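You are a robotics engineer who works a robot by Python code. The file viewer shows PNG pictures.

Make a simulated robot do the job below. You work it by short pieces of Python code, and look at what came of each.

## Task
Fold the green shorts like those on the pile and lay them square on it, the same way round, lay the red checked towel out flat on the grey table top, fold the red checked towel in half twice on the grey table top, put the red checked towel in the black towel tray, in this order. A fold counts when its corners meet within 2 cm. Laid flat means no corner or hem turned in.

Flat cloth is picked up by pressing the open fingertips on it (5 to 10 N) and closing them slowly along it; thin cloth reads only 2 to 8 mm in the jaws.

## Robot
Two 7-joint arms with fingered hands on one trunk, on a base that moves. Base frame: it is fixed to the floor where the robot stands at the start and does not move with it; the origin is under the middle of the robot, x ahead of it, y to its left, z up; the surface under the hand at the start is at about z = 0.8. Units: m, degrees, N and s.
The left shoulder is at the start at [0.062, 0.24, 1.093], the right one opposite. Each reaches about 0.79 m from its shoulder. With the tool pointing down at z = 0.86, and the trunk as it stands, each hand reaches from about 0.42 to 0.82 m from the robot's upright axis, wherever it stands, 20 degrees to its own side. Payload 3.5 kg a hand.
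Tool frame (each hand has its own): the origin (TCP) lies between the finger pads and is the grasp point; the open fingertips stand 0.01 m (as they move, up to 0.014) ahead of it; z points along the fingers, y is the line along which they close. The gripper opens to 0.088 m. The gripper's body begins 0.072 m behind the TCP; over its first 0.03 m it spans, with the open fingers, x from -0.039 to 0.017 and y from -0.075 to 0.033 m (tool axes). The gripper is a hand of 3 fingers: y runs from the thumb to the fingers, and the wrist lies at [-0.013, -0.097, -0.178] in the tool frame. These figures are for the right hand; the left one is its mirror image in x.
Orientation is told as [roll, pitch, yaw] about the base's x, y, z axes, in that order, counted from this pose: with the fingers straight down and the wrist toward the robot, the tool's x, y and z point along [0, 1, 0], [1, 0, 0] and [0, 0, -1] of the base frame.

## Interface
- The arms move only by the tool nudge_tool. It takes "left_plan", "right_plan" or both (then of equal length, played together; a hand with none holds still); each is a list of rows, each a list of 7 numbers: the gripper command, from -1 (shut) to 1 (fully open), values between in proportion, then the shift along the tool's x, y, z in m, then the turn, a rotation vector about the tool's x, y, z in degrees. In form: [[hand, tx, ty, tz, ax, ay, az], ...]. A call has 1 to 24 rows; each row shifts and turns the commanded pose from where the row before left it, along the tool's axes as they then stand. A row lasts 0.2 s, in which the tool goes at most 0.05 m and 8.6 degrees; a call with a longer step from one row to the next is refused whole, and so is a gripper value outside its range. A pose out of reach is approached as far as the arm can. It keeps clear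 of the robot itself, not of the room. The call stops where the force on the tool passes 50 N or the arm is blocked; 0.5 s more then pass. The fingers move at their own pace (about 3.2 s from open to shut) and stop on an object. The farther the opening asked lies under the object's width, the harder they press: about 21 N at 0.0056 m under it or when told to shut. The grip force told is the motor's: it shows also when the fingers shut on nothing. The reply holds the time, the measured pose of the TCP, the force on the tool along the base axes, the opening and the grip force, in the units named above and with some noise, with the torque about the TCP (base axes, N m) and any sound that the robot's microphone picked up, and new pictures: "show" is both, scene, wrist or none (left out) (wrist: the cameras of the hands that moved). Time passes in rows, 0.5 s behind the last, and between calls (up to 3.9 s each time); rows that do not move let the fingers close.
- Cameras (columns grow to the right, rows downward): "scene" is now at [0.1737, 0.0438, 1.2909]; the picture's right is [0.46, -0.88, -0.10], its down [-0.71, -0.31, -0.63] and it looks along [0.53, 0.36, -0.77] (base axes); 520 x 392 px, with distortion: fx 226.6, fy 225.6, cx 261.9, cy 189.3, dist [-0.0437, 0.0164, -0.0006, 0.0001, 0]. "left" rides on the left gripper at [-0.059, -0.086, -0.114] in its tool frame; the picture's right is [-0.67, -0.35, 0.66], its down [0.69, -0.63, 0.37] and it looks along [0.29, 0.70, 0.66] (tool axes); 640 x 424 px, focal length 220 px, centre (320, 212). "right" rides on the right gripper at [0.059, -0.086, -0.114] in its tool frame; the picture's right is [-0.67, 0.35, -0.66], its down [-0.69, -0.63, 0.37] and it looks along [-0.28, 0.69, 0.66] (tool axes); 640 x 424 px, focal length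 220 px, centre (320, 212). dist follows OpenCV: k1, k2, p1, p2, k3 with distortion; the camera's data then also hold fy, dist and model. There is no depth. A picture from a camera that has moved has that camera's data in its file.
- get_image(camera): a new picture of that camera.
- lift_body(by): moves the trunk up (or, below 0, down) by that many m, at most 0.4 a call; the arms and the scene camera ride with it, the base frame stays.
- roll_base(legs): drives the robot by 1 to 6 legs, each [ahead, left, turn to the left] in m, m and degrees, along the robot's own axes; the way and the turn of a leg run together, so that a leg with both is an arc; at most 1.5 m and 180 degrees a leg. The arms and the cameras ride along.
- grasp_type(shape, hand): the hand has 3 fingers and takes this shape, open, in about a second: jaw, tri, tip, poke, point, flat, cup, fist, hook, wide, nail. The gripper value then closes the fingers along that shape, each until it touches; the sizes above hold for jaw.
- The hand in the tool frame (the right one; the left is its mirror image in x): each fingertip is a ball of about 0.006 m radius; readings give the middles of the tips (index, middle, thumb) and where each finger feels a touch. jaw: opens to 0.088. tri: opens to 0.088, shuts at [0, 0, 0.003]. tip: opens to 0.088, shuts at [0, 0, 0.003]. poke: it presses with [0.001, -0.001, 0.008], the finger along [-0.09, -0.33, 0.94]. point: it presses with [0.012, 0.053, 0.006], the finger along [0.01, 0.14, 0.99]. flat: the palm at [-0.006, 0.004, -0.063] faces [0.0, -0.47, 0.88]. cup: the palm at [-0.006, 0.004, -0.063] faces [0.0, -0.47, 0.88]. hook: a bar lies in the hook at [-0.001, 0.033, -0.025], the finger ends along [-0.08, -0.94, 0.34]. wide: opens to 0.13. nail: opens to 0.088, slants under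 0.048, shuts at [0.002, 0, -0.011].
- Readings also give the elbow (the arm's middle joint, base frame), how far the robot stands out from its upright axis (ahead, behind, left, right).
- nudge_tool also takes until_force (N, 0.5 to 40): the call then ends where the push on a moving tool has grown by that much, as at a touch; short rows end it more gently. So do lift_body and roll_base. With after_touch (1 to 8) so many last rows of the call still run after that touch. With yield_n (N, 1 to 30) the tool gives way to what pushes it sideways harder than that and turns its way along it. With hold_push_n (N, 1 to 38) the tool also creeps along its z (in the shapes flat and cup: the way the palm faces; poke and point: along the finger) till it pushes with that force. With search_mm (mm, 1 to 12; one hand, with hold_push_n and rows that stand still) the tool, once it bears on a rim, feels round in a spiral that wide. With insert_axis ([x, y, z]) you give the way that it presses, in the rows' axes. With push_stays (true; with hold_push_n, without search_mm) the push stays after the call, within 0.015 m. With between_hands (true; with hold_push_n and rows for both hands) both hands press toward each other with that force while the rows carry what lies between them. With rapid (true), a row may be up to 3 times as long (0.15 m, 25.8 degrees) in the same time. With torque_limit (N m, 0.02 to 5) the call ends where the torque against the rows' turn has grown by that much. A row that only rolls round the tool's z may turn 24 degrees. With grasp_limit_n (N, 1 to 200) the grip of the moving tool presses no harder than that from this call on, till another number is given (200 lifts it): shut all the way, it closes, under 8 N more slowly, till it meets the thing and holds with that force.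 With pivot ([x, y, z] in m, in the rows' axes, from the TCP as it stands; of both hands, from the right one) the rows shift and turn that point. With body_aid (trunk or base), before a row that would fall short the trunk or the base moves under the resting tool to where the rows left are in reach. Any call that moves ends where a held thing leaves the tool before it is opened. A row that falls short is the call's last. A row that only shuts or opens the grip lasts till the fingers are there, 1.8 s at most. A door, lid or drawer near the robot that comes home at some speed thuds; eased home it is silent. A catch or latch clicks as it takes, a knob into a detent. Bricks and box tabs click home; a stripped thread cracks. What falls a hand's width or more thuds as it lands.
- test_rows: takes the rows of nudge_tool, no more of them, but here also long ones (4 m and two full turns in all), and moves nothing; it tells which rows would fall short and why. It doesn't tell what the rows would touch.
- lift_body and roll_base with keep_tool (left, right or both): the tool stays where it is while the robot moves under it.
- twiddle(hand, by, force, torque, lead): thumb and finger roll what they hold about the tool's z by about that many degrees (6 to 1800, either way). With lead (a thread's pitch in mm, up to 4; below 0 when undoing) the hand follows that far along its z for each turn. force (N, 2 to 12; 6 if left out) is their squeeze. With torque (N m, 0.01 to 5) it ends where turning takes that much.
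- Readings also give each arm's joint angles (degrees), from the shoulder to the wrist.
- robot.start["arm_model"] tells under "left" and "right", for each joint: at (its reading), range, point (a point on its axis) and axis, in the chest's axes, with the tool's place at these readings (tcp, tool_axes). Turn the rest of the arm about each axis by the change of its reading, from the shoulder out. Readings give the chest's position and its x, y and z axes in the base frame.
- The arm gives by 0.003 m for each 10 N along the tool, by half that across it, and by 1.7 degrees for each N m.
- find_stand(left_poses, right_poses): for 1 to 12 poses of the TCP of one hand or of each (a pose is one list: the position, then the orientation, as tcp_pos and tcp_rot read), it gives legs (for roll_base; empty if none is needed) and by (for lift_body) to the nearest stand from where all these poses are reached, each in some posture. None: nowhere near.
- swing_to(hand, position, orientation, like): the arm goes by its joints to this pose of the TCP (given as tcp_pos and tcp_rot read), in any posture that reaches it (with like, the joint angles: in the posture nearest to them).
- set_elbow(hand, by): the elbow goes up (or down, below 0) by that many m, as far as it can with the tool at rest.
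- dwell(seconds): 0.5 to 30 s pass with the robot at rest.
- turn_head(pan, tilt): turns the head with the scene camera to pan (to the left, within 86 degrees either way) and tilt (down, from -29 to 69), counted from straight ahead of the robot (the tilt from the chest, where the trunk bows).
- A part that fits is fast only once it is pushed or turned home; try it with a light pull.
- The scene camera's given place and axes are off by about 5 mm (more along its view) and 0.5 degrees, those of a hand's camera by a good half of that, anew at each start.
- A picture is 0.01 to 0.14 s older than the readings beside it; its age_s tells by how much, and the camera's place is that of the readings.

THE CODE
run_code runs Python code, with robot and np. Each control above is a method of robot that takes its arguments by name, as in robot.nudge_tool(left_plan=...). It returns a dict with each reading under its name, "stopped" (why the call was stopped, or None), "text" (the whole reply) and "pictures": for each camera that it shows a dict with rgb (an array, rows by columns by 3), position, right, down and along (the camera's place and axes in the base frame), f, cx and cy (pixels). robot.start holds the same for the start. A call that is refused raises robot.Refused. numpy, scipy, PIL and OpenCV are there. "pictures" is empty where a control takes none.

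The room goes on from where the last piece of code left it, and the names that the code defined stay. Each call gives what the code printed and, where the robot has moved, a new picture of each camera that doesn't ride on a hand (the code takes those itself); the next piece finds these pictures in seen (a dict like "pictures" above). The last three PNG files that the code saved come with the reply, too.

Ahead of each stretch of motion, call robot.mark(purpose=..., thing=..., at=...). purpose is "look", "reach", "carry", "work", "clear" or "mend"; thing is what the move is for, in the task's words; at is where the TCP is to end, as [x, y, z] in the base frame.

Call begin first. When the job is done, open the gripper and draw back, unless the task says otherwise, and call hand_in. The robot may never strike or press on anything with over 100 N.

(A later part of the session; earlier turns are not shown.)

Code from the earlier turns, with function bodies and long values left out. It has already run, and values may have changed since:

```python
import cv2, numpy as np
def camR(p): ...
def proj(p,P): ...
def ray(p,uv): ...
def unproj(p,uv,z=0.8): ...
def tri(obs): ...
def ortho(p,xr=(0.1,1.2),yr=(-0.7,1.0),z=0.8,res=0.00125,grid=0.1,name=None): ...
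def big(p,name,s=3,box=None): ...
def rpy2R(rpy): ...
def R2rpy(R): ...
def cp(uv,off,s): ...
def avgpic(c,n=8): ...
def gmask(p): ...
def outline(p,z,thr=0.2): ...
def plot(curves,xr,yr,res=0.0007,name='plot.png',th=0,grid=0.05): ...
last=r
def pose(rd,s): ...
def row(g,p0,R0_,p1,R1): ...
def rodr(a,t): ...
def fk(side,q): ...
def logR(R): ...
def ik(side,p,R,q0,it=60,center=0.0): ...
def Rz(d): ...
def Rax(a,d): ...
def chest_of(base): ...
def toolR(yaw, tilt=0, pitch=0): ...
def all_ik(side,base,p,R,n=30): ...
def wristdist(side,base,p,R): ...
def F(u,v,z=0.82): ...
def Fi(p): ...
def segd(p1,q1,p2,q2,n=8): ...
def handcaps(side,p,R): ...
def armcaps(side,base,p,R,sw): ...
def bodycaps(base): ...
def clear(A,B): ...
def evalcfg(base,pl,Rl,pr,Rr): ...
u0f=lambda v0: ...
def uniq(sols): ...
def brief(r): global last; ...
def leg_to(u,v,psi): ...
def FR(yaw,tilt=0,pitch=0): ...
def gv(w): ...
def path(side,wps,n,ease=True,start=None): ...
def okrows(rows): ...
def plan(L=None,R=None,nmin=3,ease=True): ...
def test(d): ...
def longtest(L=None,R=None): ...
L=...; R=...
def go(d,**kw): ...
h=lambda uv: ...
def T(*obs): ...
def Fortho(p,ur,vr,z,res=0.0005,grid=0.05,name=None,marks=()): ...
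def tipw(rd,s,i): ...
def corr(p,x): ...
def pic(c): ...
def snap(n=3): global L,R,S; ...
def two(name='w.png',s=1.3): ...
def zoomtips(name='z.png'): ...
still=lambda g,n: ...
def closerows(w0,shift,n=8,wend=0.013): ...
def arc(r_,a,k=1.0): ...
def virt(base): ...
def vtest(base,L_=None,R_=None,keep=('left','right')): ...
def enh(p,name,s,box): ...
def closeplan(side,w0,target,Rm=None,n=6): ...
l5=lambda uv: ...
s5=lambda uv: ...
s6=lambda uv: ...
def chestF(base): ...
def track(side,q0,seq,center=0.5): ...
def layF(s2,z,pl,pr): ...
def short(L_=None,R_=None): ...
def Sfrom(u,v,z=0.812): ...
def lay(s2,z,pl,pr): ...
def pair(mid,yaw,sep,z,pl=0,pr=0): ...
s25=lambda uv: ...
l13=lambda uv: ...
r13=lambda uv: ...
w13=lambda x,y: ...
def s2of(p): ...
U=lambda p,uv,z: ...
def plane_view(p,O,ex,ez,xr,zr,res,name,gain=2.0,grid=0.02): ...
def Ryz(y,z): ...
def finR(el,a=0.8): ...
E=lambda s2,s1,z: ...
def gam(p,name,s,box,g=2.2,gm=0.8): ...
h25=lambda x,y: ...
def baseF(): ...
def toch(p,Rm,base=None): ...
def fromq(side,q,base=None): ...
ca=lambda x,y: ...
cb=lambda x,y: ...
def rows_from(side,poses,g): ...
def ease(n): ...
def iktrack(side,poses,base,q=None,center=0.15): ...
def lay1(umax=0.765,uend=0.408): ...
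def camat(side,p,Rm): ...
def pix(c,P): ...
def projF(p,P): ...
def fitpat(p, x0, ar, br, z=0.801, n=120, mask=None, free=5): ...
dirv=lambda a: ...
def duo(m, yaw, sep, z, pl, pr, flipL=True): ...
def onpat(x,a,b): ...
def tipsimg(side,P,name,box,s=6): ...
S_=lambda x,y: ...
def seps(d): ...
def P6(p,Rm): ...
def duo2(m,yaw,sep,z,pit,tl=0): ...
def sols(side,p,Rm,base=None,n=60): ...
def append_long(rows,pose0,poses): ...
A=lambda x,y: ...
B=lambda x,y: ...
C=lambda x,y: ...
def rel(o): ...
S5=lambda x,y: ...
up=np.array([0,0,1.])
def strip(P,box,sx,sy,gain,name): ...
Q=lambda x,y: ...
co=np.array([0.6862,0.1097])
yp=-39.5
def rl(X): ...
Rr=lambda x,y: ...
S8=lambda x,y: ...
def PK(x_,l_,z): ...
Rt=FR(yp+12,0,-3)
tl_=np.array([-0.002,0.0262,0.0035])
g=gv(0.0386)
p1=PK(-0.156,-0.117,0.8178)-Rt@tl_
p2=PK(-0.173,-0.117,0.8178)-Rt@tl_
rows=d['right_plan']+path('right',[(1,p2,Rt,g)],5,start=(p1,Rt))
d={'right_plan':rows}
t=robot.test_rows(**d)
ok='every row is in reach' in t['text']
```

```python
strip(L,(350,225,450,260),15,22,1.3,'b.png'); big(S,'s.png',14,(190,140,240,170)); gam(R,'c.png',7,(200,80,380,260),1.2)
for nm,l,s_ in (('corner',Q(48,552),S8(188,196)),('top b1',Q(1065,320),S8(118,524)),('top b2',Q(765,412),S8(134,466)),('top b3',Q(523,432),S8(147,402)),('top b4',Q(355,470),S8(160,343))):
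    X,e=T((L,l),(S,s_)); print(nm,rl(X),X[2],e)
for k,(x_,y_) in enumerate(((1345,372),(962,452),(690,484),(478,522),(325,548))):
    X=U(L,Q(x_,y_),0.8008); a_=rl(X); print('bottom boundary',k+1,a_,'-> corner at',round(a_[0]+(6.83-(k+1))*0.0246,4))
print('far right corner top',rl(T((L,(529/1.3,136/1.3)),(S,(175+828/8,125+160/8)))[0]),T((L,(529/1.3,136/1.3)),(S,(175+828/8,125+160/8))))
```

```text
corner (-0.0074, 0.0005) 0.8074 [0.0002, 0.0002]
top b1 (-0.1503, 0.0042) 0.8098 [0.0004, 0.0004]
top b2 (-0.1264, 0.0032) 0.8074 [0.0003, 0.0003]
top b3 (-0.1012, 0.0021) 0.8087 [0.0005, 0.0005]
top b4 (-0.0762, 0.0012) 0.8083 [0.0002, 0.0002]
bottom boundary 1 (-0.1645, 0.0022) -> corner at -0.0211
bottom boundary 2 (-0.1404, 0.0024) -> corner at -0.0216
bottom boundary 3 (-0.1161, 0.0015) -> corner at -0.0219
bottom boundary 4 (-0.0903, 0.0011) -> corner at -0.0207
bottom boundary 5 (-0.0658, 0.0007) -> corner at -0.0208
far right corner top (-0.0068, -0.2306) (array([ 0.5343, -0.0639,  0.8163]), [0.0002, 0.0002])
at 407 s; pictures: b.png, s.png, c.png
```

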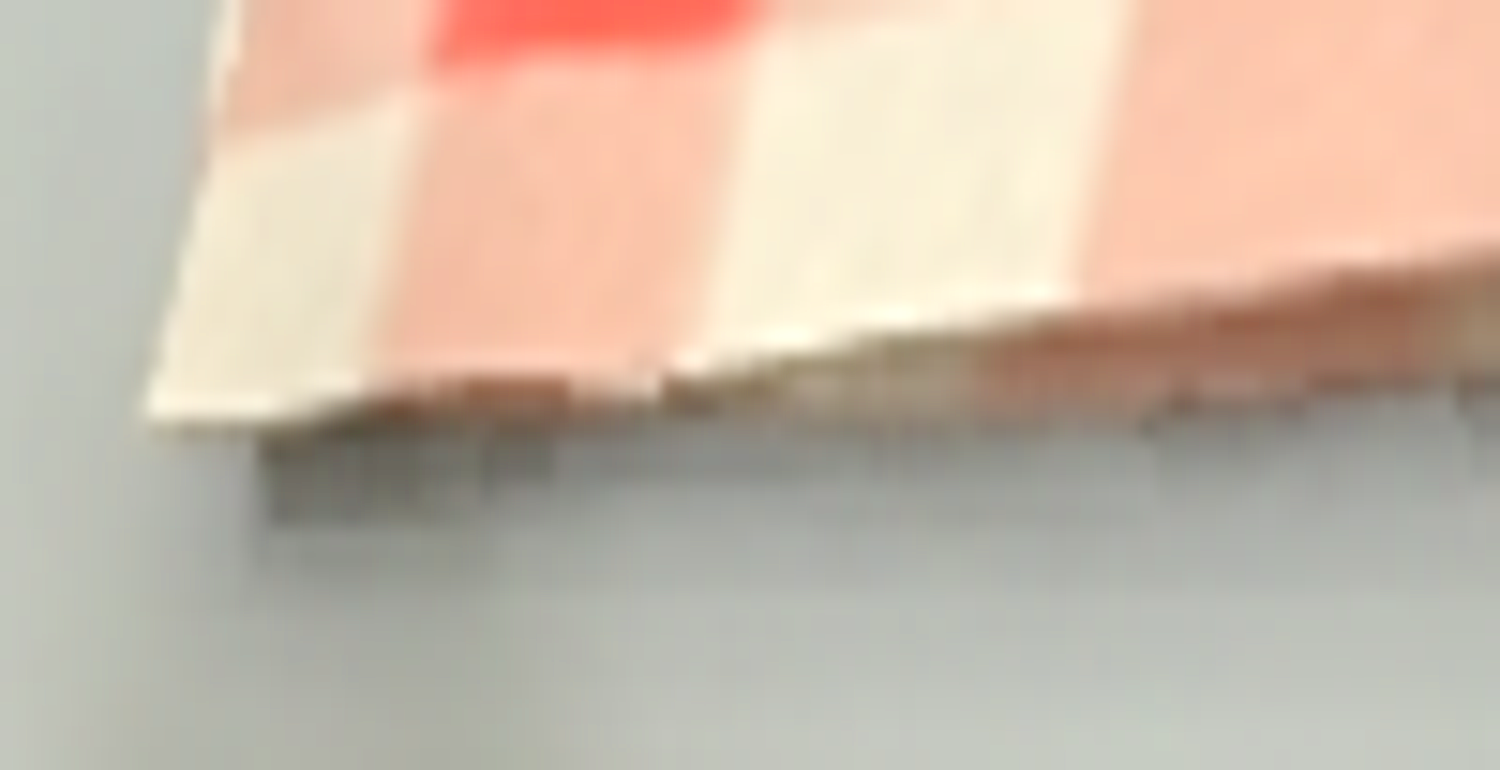

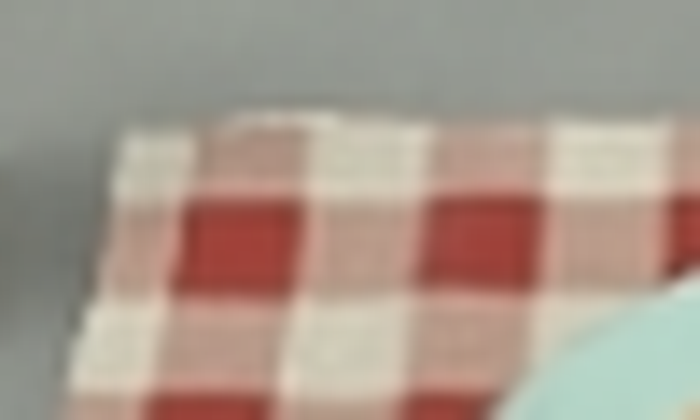

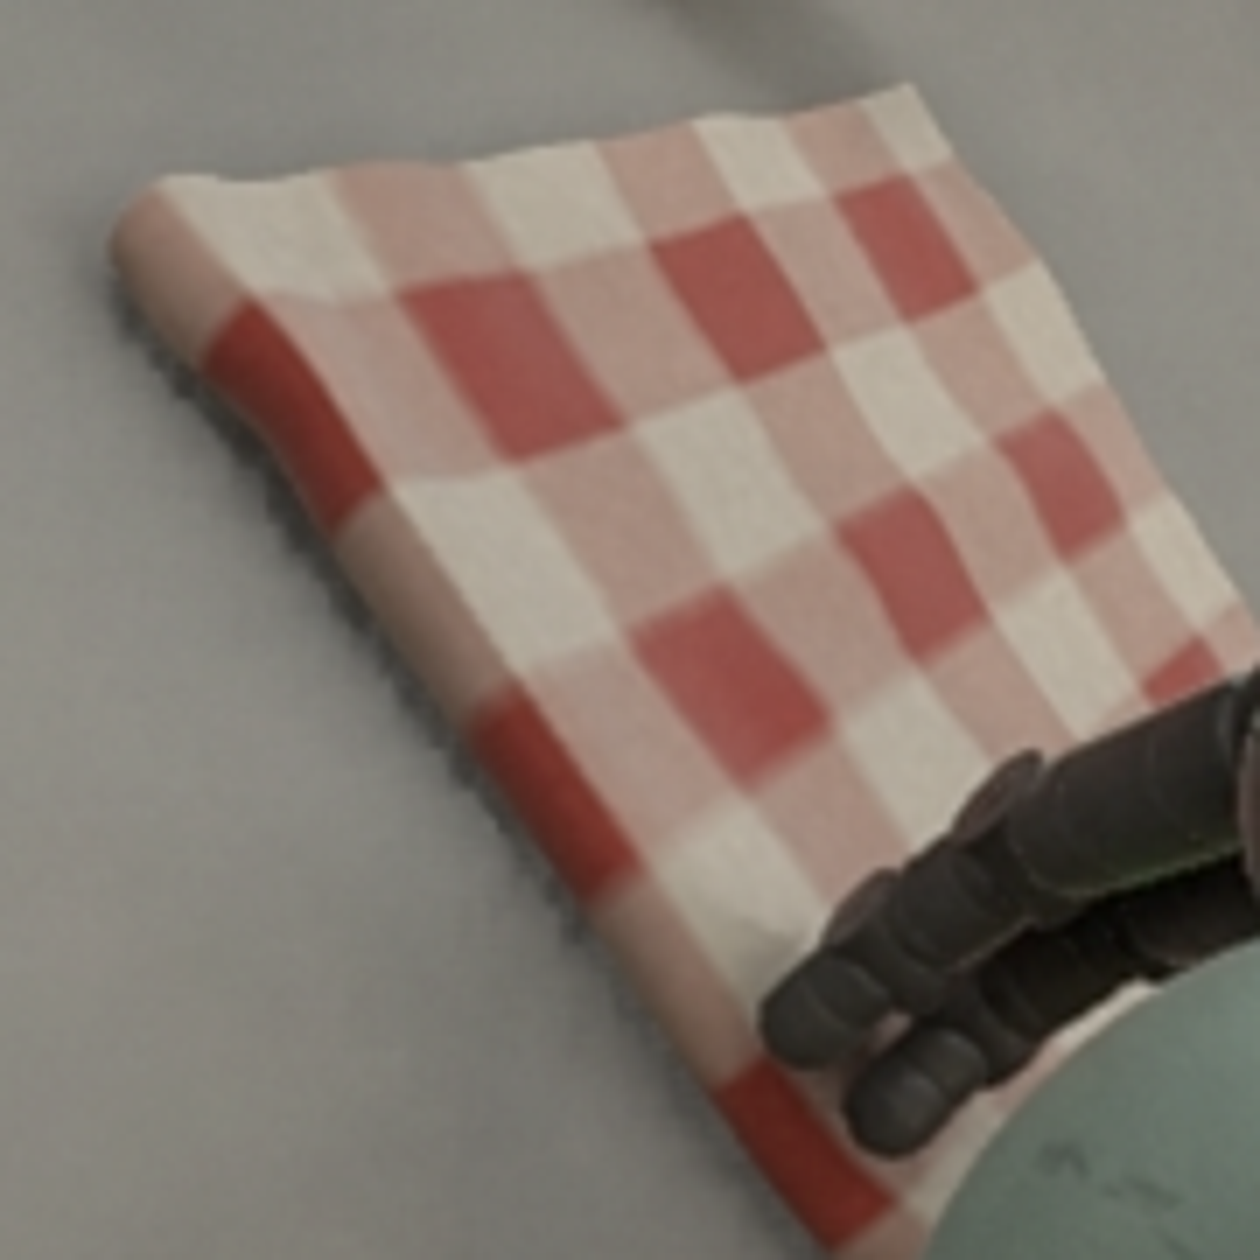

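```python
q_=lambda x_,z: PK(x_,-0.105,z)-Rt@tl_
pa,pb,pc=q_(-0.164,0.830),q_(-0.157,0.8168),q_(-0.178,0.8165)
rows=path('right',[(0.5,pa,Rt,g),(1,pb,Rt,g)],4)+path('right',[(1,pc,Rt,g)],6,start=(pb,Rt))
r=go({'right_plan':rows}); snap(8); strip(L,(350,205,640,260),5,14,1.3,'a.png'); big(S,'s.png',8,(175,125,305,215)); gam(L,'b.png',6,(340,90,480,260),1.2)
```

```text
L F [0.6718 0.1732 0.8606] rot [0.1, -22.2, -66.1] f [1.9, 2.2, -0.8] w 0.0392 gf 0.2 q [96.5, 77.1, -109.7, 101.0, 47.4, 6.2, 43.3]
R F [0.4599 0.1555 0.8209] rot [-0.1, 3.2, -7.6] f [0.4, 0.0, -0.9] w 0.0388 gf 0.0 q [88.2, 25.7, -80.9, 109.1, 73.7, -101.4, 122.9]
base F [0.0815 0.4009] -41.4 chest [-0.0235, 0.3926, 1.0958] head [-0.1, 44.0] t 409.1 stopped None
  >> right joints allow a turn about the tool's z of: [40.0, -180.0]
at 409 s; pictures: scene, a.png, s.png, b.png
```

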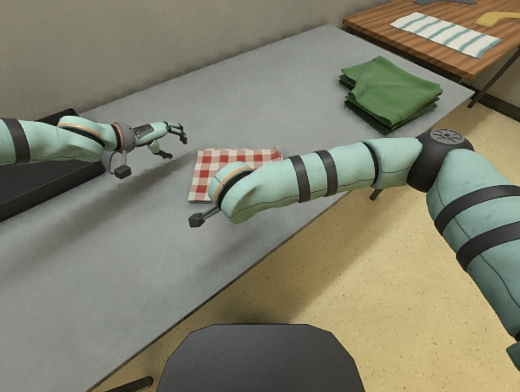

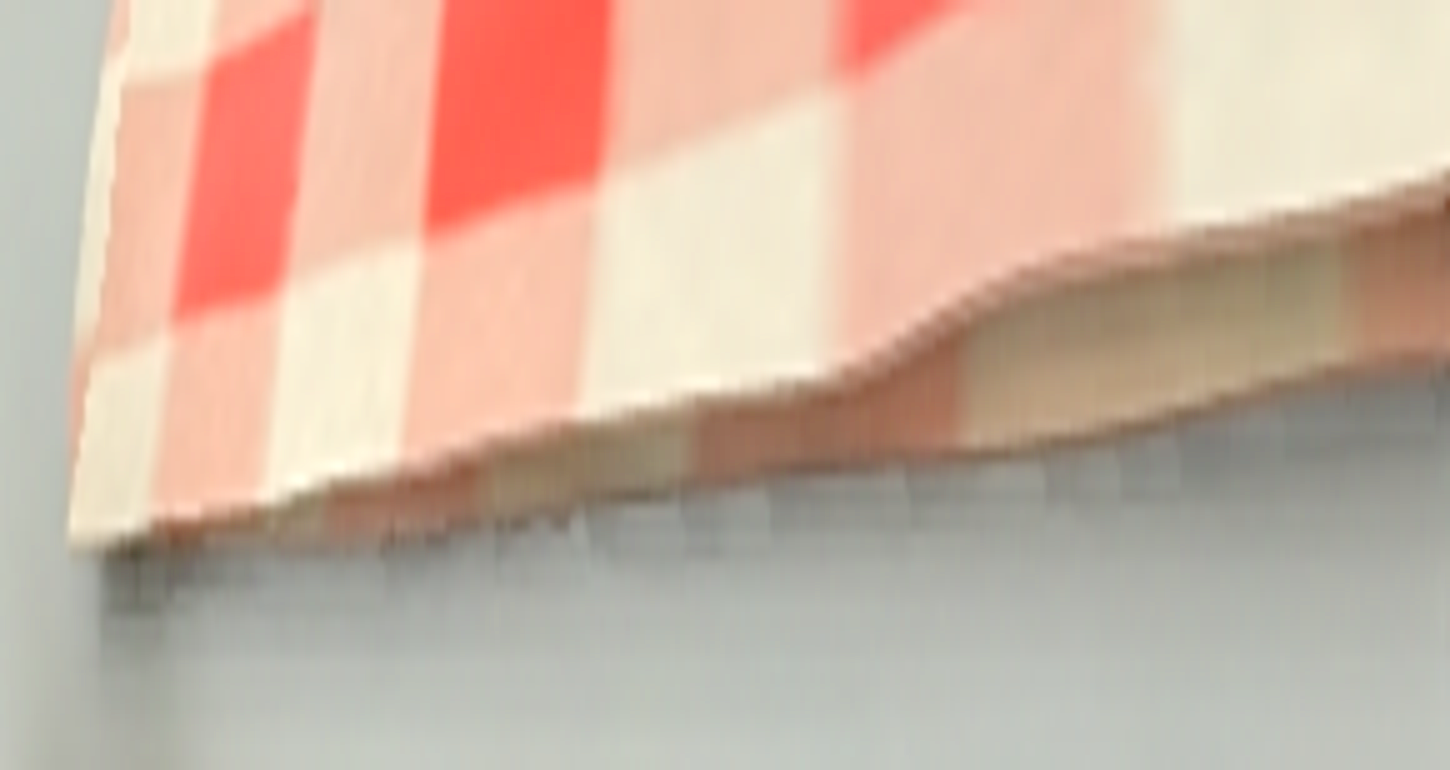

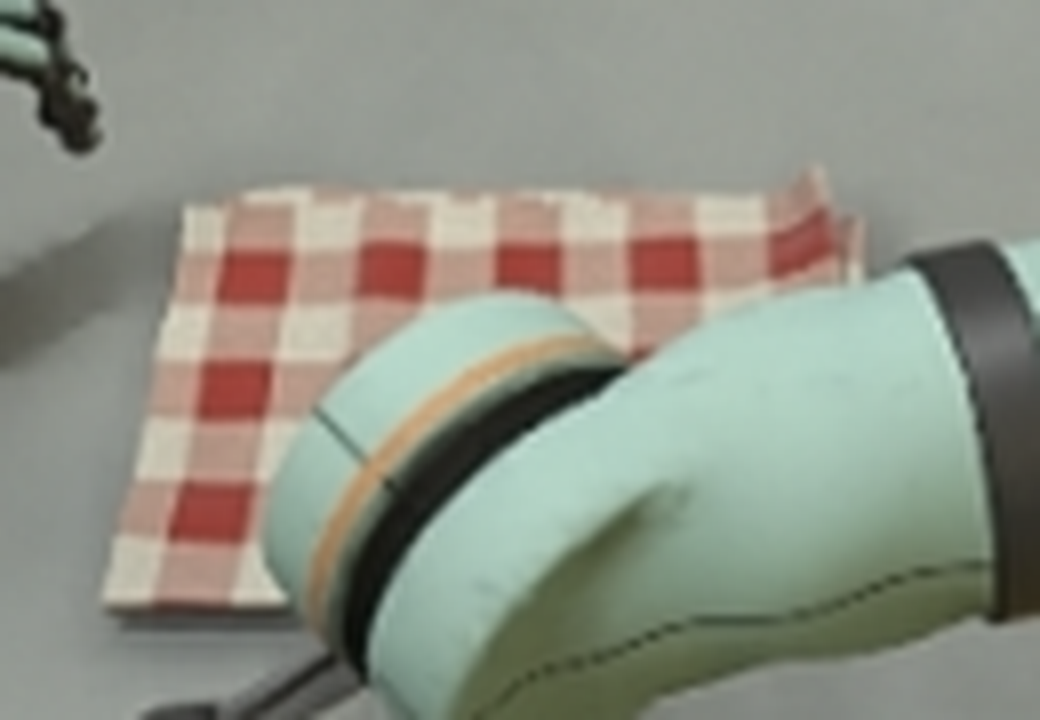

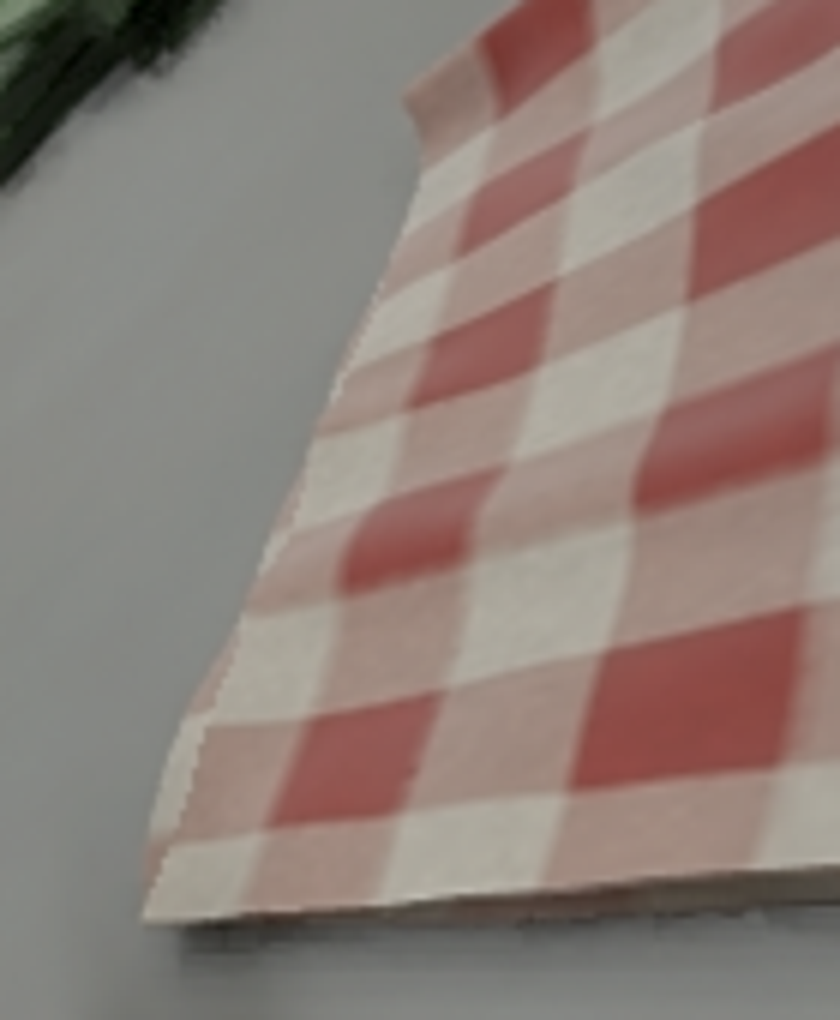

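```python
B6=lambda x,y:(340+x/6-0.42,90+y/6-0.42)
big(S,'s.png',24,(192,143,222,160)); gam(L,'b.png',16,(355,195,405,250),1.3); gam(R,'c.png',16,(305,80,365,130),1.3)
for nm,l,s_ in (('corner',Q(68,548),S8(185,207)),('top b1',Q(1165,235),S8(115,540)),('top b2',Q(835,378),S8(131,482)),('top b3',Q(578,412),S8(145,418)),('top b4',Q(400,462),S8(157,360)),('layer2 white/pink',B6(188,718),S8(308,186)),('layer2 pink/white',B6(148,838),S8(238,195))):
    X,e=T((L,l),(S,s_)); print(nm,rl(X),X[2],e)
```

```text
corner (-0.0132, 0.0008) 0.8076 [0.0, 0.0]
top b1 (-0.1572, 0.0036) 0.8117 [0.0007, 0.0007]
top b2 (-0.133, 0.0031) 0.808 [0.0004, 0.0004]
top b3 (-0.1077, 0.0019) 0.8086 [0.0005, 0.0005]
top b4 (-0.0833, 0.0015) 0.808 [0.0002, 0.0002]
layer2 white/pink (-0.0061, -0.0429) 0.809 [0.0003, 0.0003]
layer2 pink/white (-0.0071, -0.0172) 0.8074 [0.0006, 0.0006]
at 409 s; pictures: s.png, b.png, c.png
```

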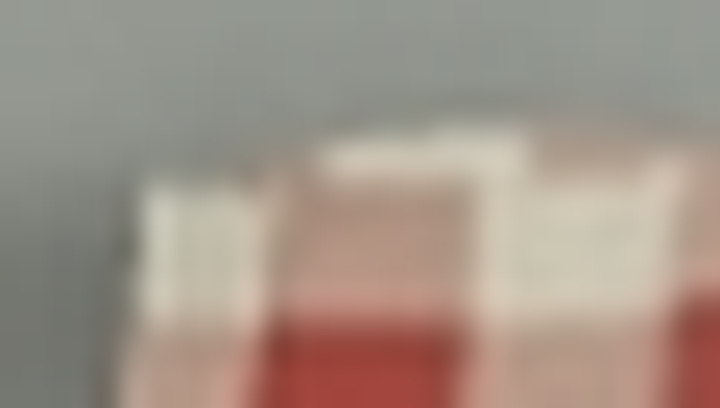

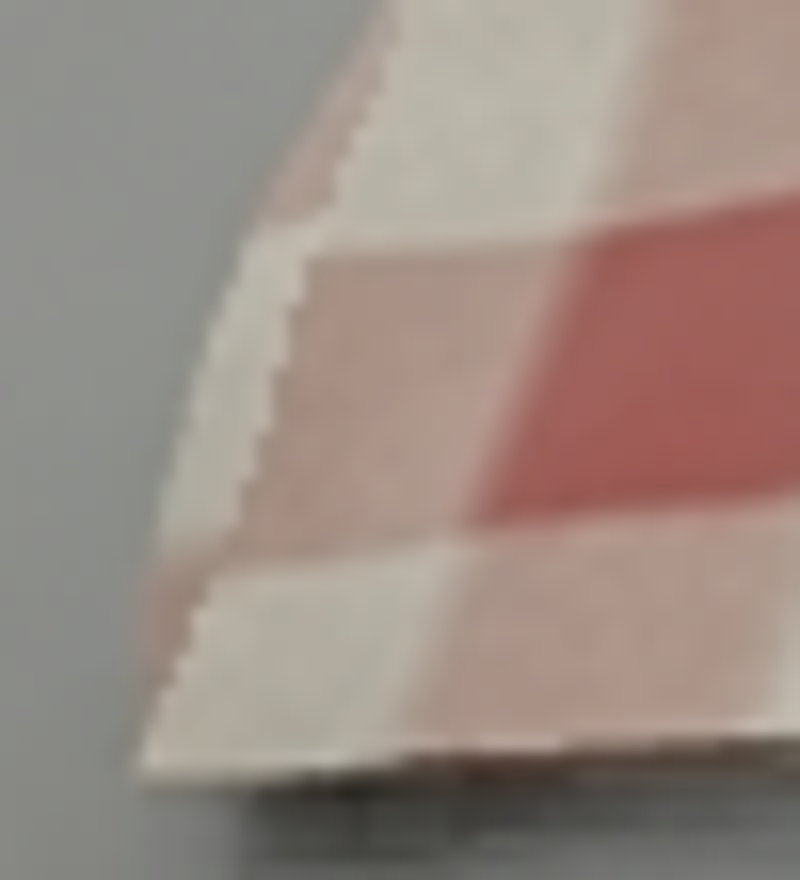

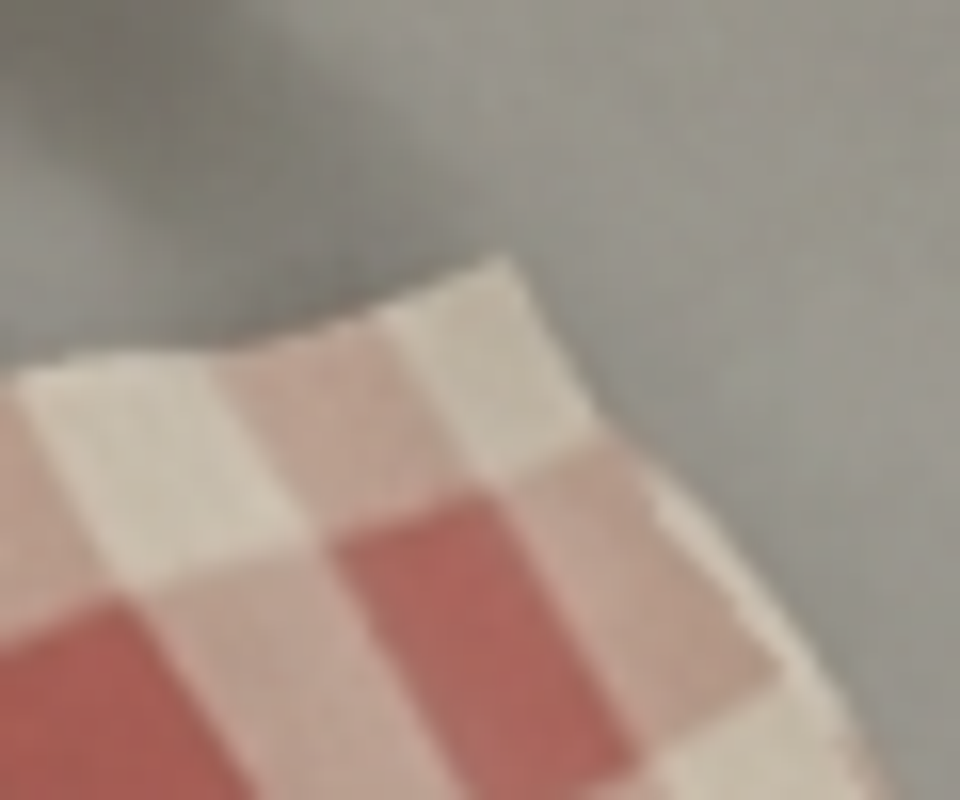

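```python
big(S,'s.png',24,(262,140,292,162)); gam(L,'b.png',16,(395,80,445,125),1.3); gam(R,'c.png',6,(340,220,480,380),1.3)
X,e=T((L,B6(402,97)),(S,S8(818,165))); print('top right',rl(X),X[2],e)
for z in (0.802,0.806): print(z,rl(U(S,S8(862,216),z)))
print(pix(R,PK(-0.01,-0.23,0.81)))
```

```text
top right (-0.0081, -0.2255) 0.8169 [0.0002, 0.0002]
0.802 (-0.0196, -0.2416)
0.806 (-0.0233, -0.2409)
(array([428., 236.]), 0.355)
at 409 s; pictures: s.png, b.png, c.png
```

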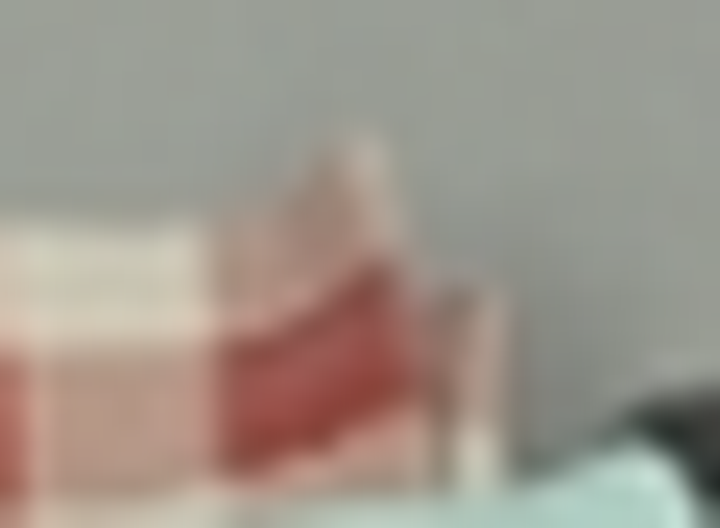

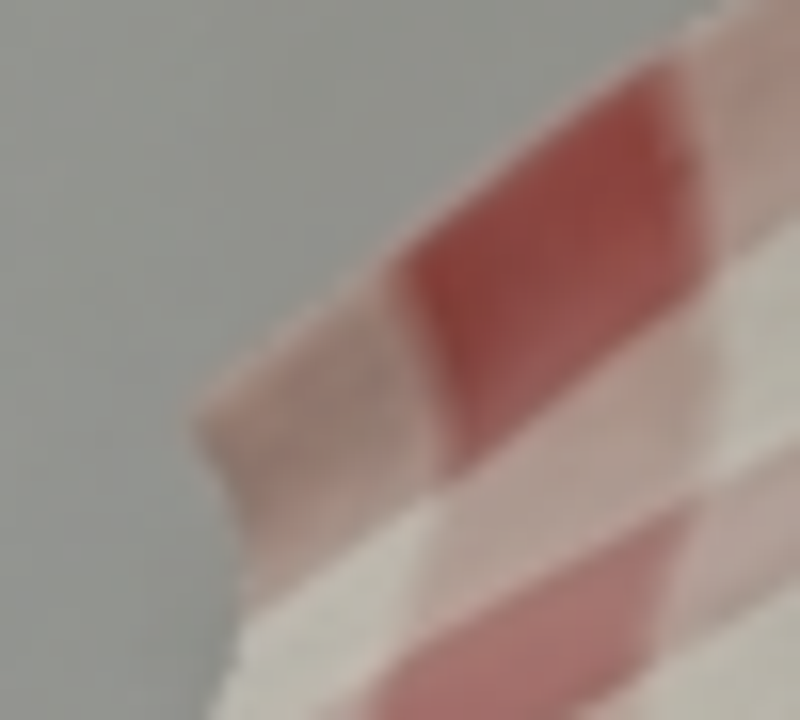

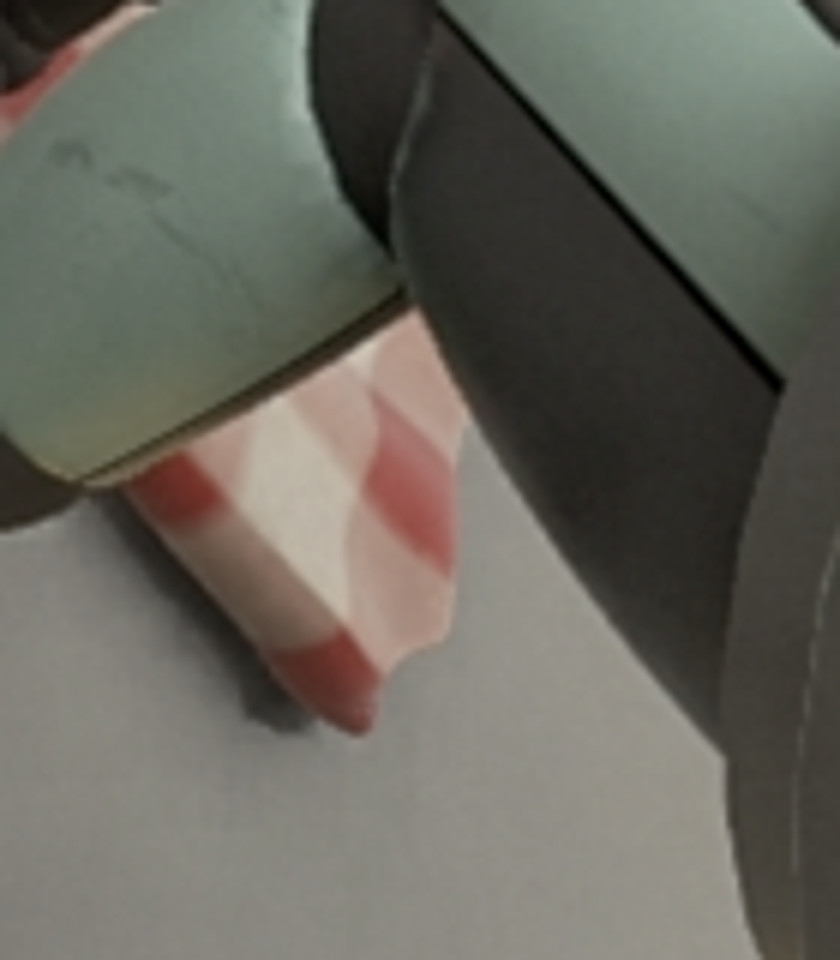

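```python
Rt=FR(yp+6,0,-3); qq=lambda x_,l_,z,Rm=None: PK(x_,l_,z)-(Rt if Rm is None else Rm)@tl_
pa,pb,pc=qq(-0.160,-0.14,0.836),qq(-0.153,-0.165,0.8182),qq(-0.175,-0.165,0.8175)
Rc=FR(yp+4,0,-2); pd,pe,pf2=qq(-0.13,-0.19,0.845),qq(-0.035,-0.208,0.836,Rc),qq(-0.024,-0.216,0.815,Rc)
rows=path('right',[(0.25,qq(-0.174,-0.108,0.830),Rt,g),(0.6,pa,Rt,g),(1,pb,Rt,g)],6)+path('right',[(1,pc,Rt,g)],6,start=(pb,Rt))+path('right',[(0.18,qq(-0.173,-0.167,0.832),Rt,g),(0.42,pd,Rt,g),(0.78,pe,Rc,g),(1,pf2,Rc,g)],10,start=(pc,Rt))
d={'right_plan':rows}; t=robot.test_rows(**d); ok='every row is in reach' in t['text']; print(ok,okrows(rows))
if ok and okrows(rows):
    r=go(d)
    robot.mark(purpose='mend',thing='red checked towel (press the curled corner flat)',at=list(map(float,pf2)))
    r=robot.nudge_tool(right_plan=still(g,5),hold_push_n=6); brief(r)
    snap(5); two('w.png'); strip(L,(350,205,640,260),5,14,1.3,'a.png'); big(S,'s.png',8,(175,125,305,215))
```

```text
True True
L F [0.6717 0.1731 0.8608] rot [0.1, -22.2, -66.1] f [0.7, 2.1, -0.8] w 0.0392 gf 0.0 q [96.6, 77.2, -109.8, 101.1, 47.4, 6.2, 43.3]
R F [ 0.5095 -0.0249  0.8194] rot [-0.1, 2.3, -15.6] f [-0.6, 0.5, -0.8] w 0.0388 gf 0.1 q [84.3, 36.8, -74.5, 88.6, 70.0, -82.0, 94.7]
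base F [0.0815 0.4009] -41.4 chest [-0.0232, 0.3921, 1.0955] head [-0.1, 44.0] t 413.9 stopped None
  >> right joints allow a turn about the tool's z of: [90.0, -110.0]
L F [0.6713 0.1735 0.8608] rot [0.1, -22.2, -66.1] f [0.6, 2.3, -0.9] w 0.0392 gf 0.1 q [96.6, 77.1, -109.8, 100.9, 47.4, 6.3, 43.4]
R F [ 0.5095 -0.0246  0.8117] rot [-0.1, 1.9, -15.6] f [0.1, -0.1, 7.0] w 0.0388 gf 0.1 q [83.4, 36.3, -74.7, 87.9, 68.4, -81.0, 94.6]
base F [0.0815 0.4009] -41.4 chest [-0.0243, 0.3926, 1.0957] head [-0.1, 44.0] t 415.2 stopped None
  >> left_mean force: [0.74, 2.17, -0.81]
  >> right_mean force: [0.14, -0.05, 1.86]
  >> right joints allow a turn about the tool's z of: [90.0, -110.0]
at 415 s; pictures: scene, w.png, a.png, s.png
```

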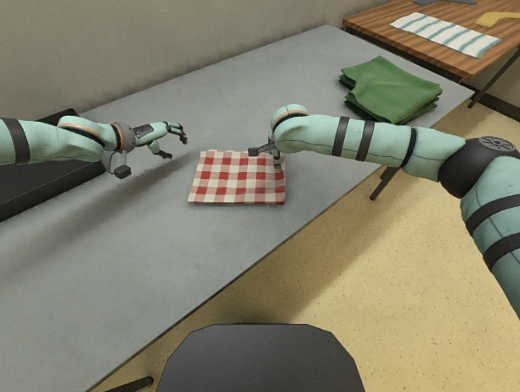

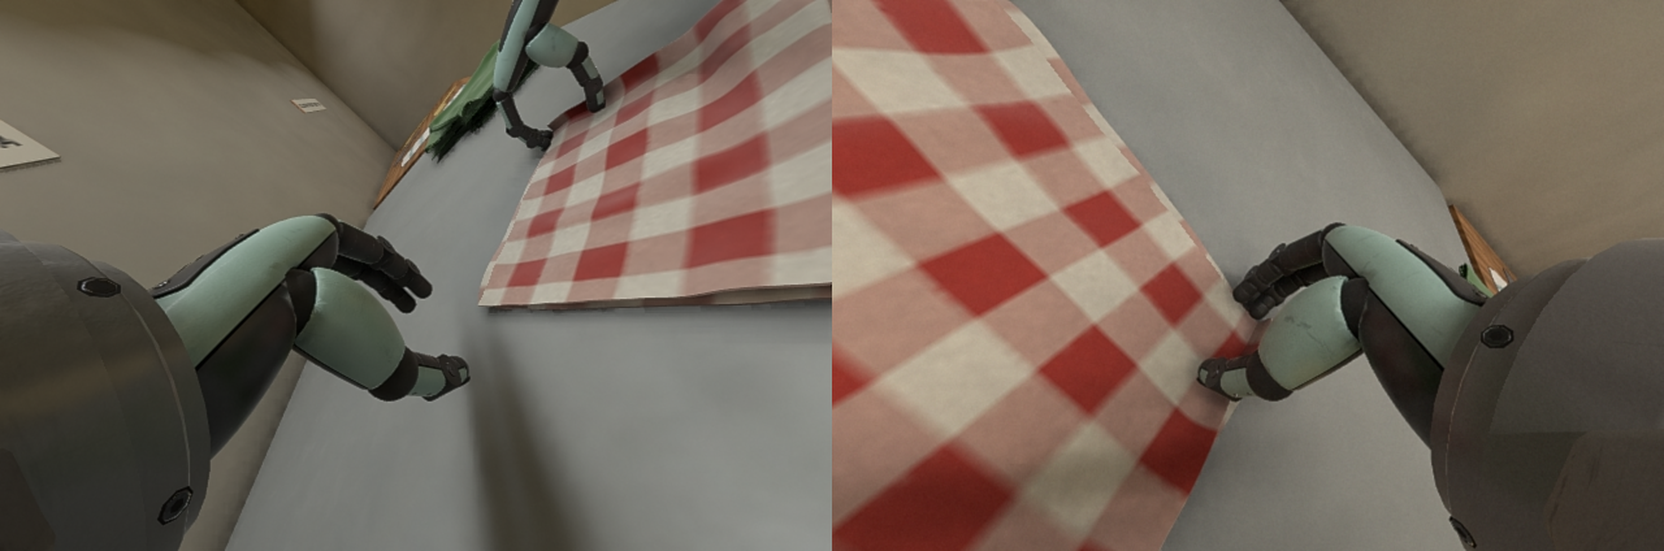

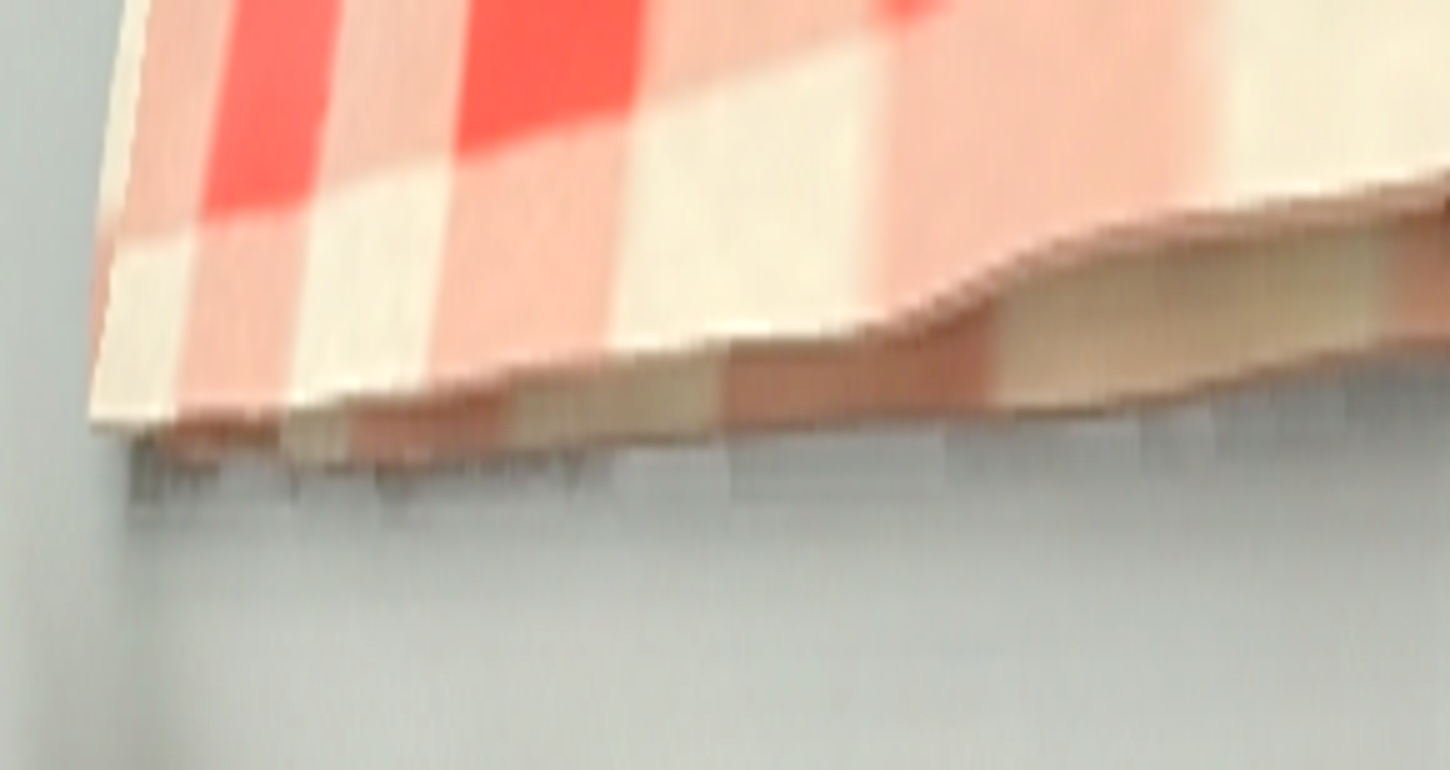

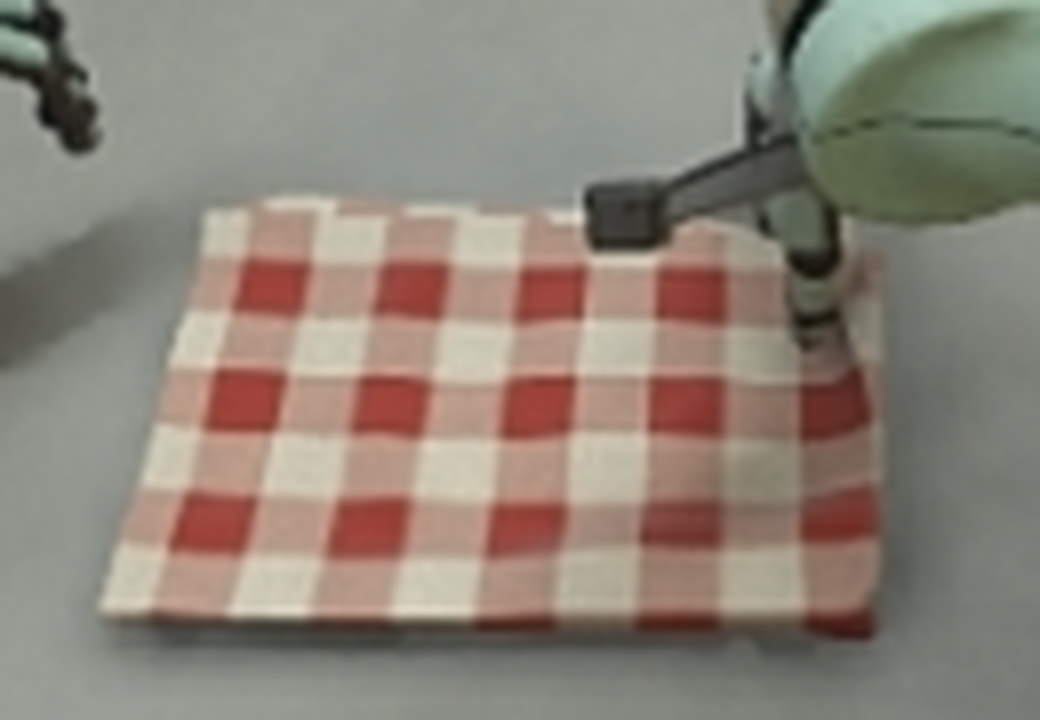

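```python
pR,RR=pose(last,'right'); fwp=F(*dirv(yp),0); lfp=F(*dirv(yp+90),0)
tg=pR-0.045*fwp-0.045*lfp+0.04*up; Rg=FR(yp+15,0,15)
print(pix(camat('right',tg,Rg),PK(-0.025,-0.235,0.81)))
d=plan(R=[(0.4,pR+0.025*up,RR,g),(1,tg,Rg,g)],nmin=5)
robot.mark(purpose='clear',thing='red checked towel',at=list(map(float,tg)))
r=go(d); snap(8); two('w.png'); big(S,'s.png',8,(175,125,305,215)); gam(R,'a.png',7,(200,130,380,330),1.3)
```

```text
(array([293., 219.]), 0.234)
L F [0.6718 0.1728 0.8604] rot [0.1, -22.1, -66.1] f [0.0, 2.4, -0.9] w 0.0392 gf 0.2 q [96.7, 77.1, -109.9, 101.0, 47.4, 6.3, 43.4]
R F [ 0.4461 -0.0301  0.8486] rot [0.2, -14.7, -4.9] f [-0.6, -0.3, -1.3] w 0.0386 gf 0.0 q [74.7, 54.3, -72.2, 116.2, 45.5, -74.4, 97.5]
base F [0.0815 0.4009] -41.4 chest [-0.0234, 0.392, 1.0955] head [-0.1, 44.0] t 416.8 stopped None
  >> right joints allow a turn about the tool's z of: [60.0, -40.0]
at 417 s; pictures: scene, w.png, s.png, a.png
```

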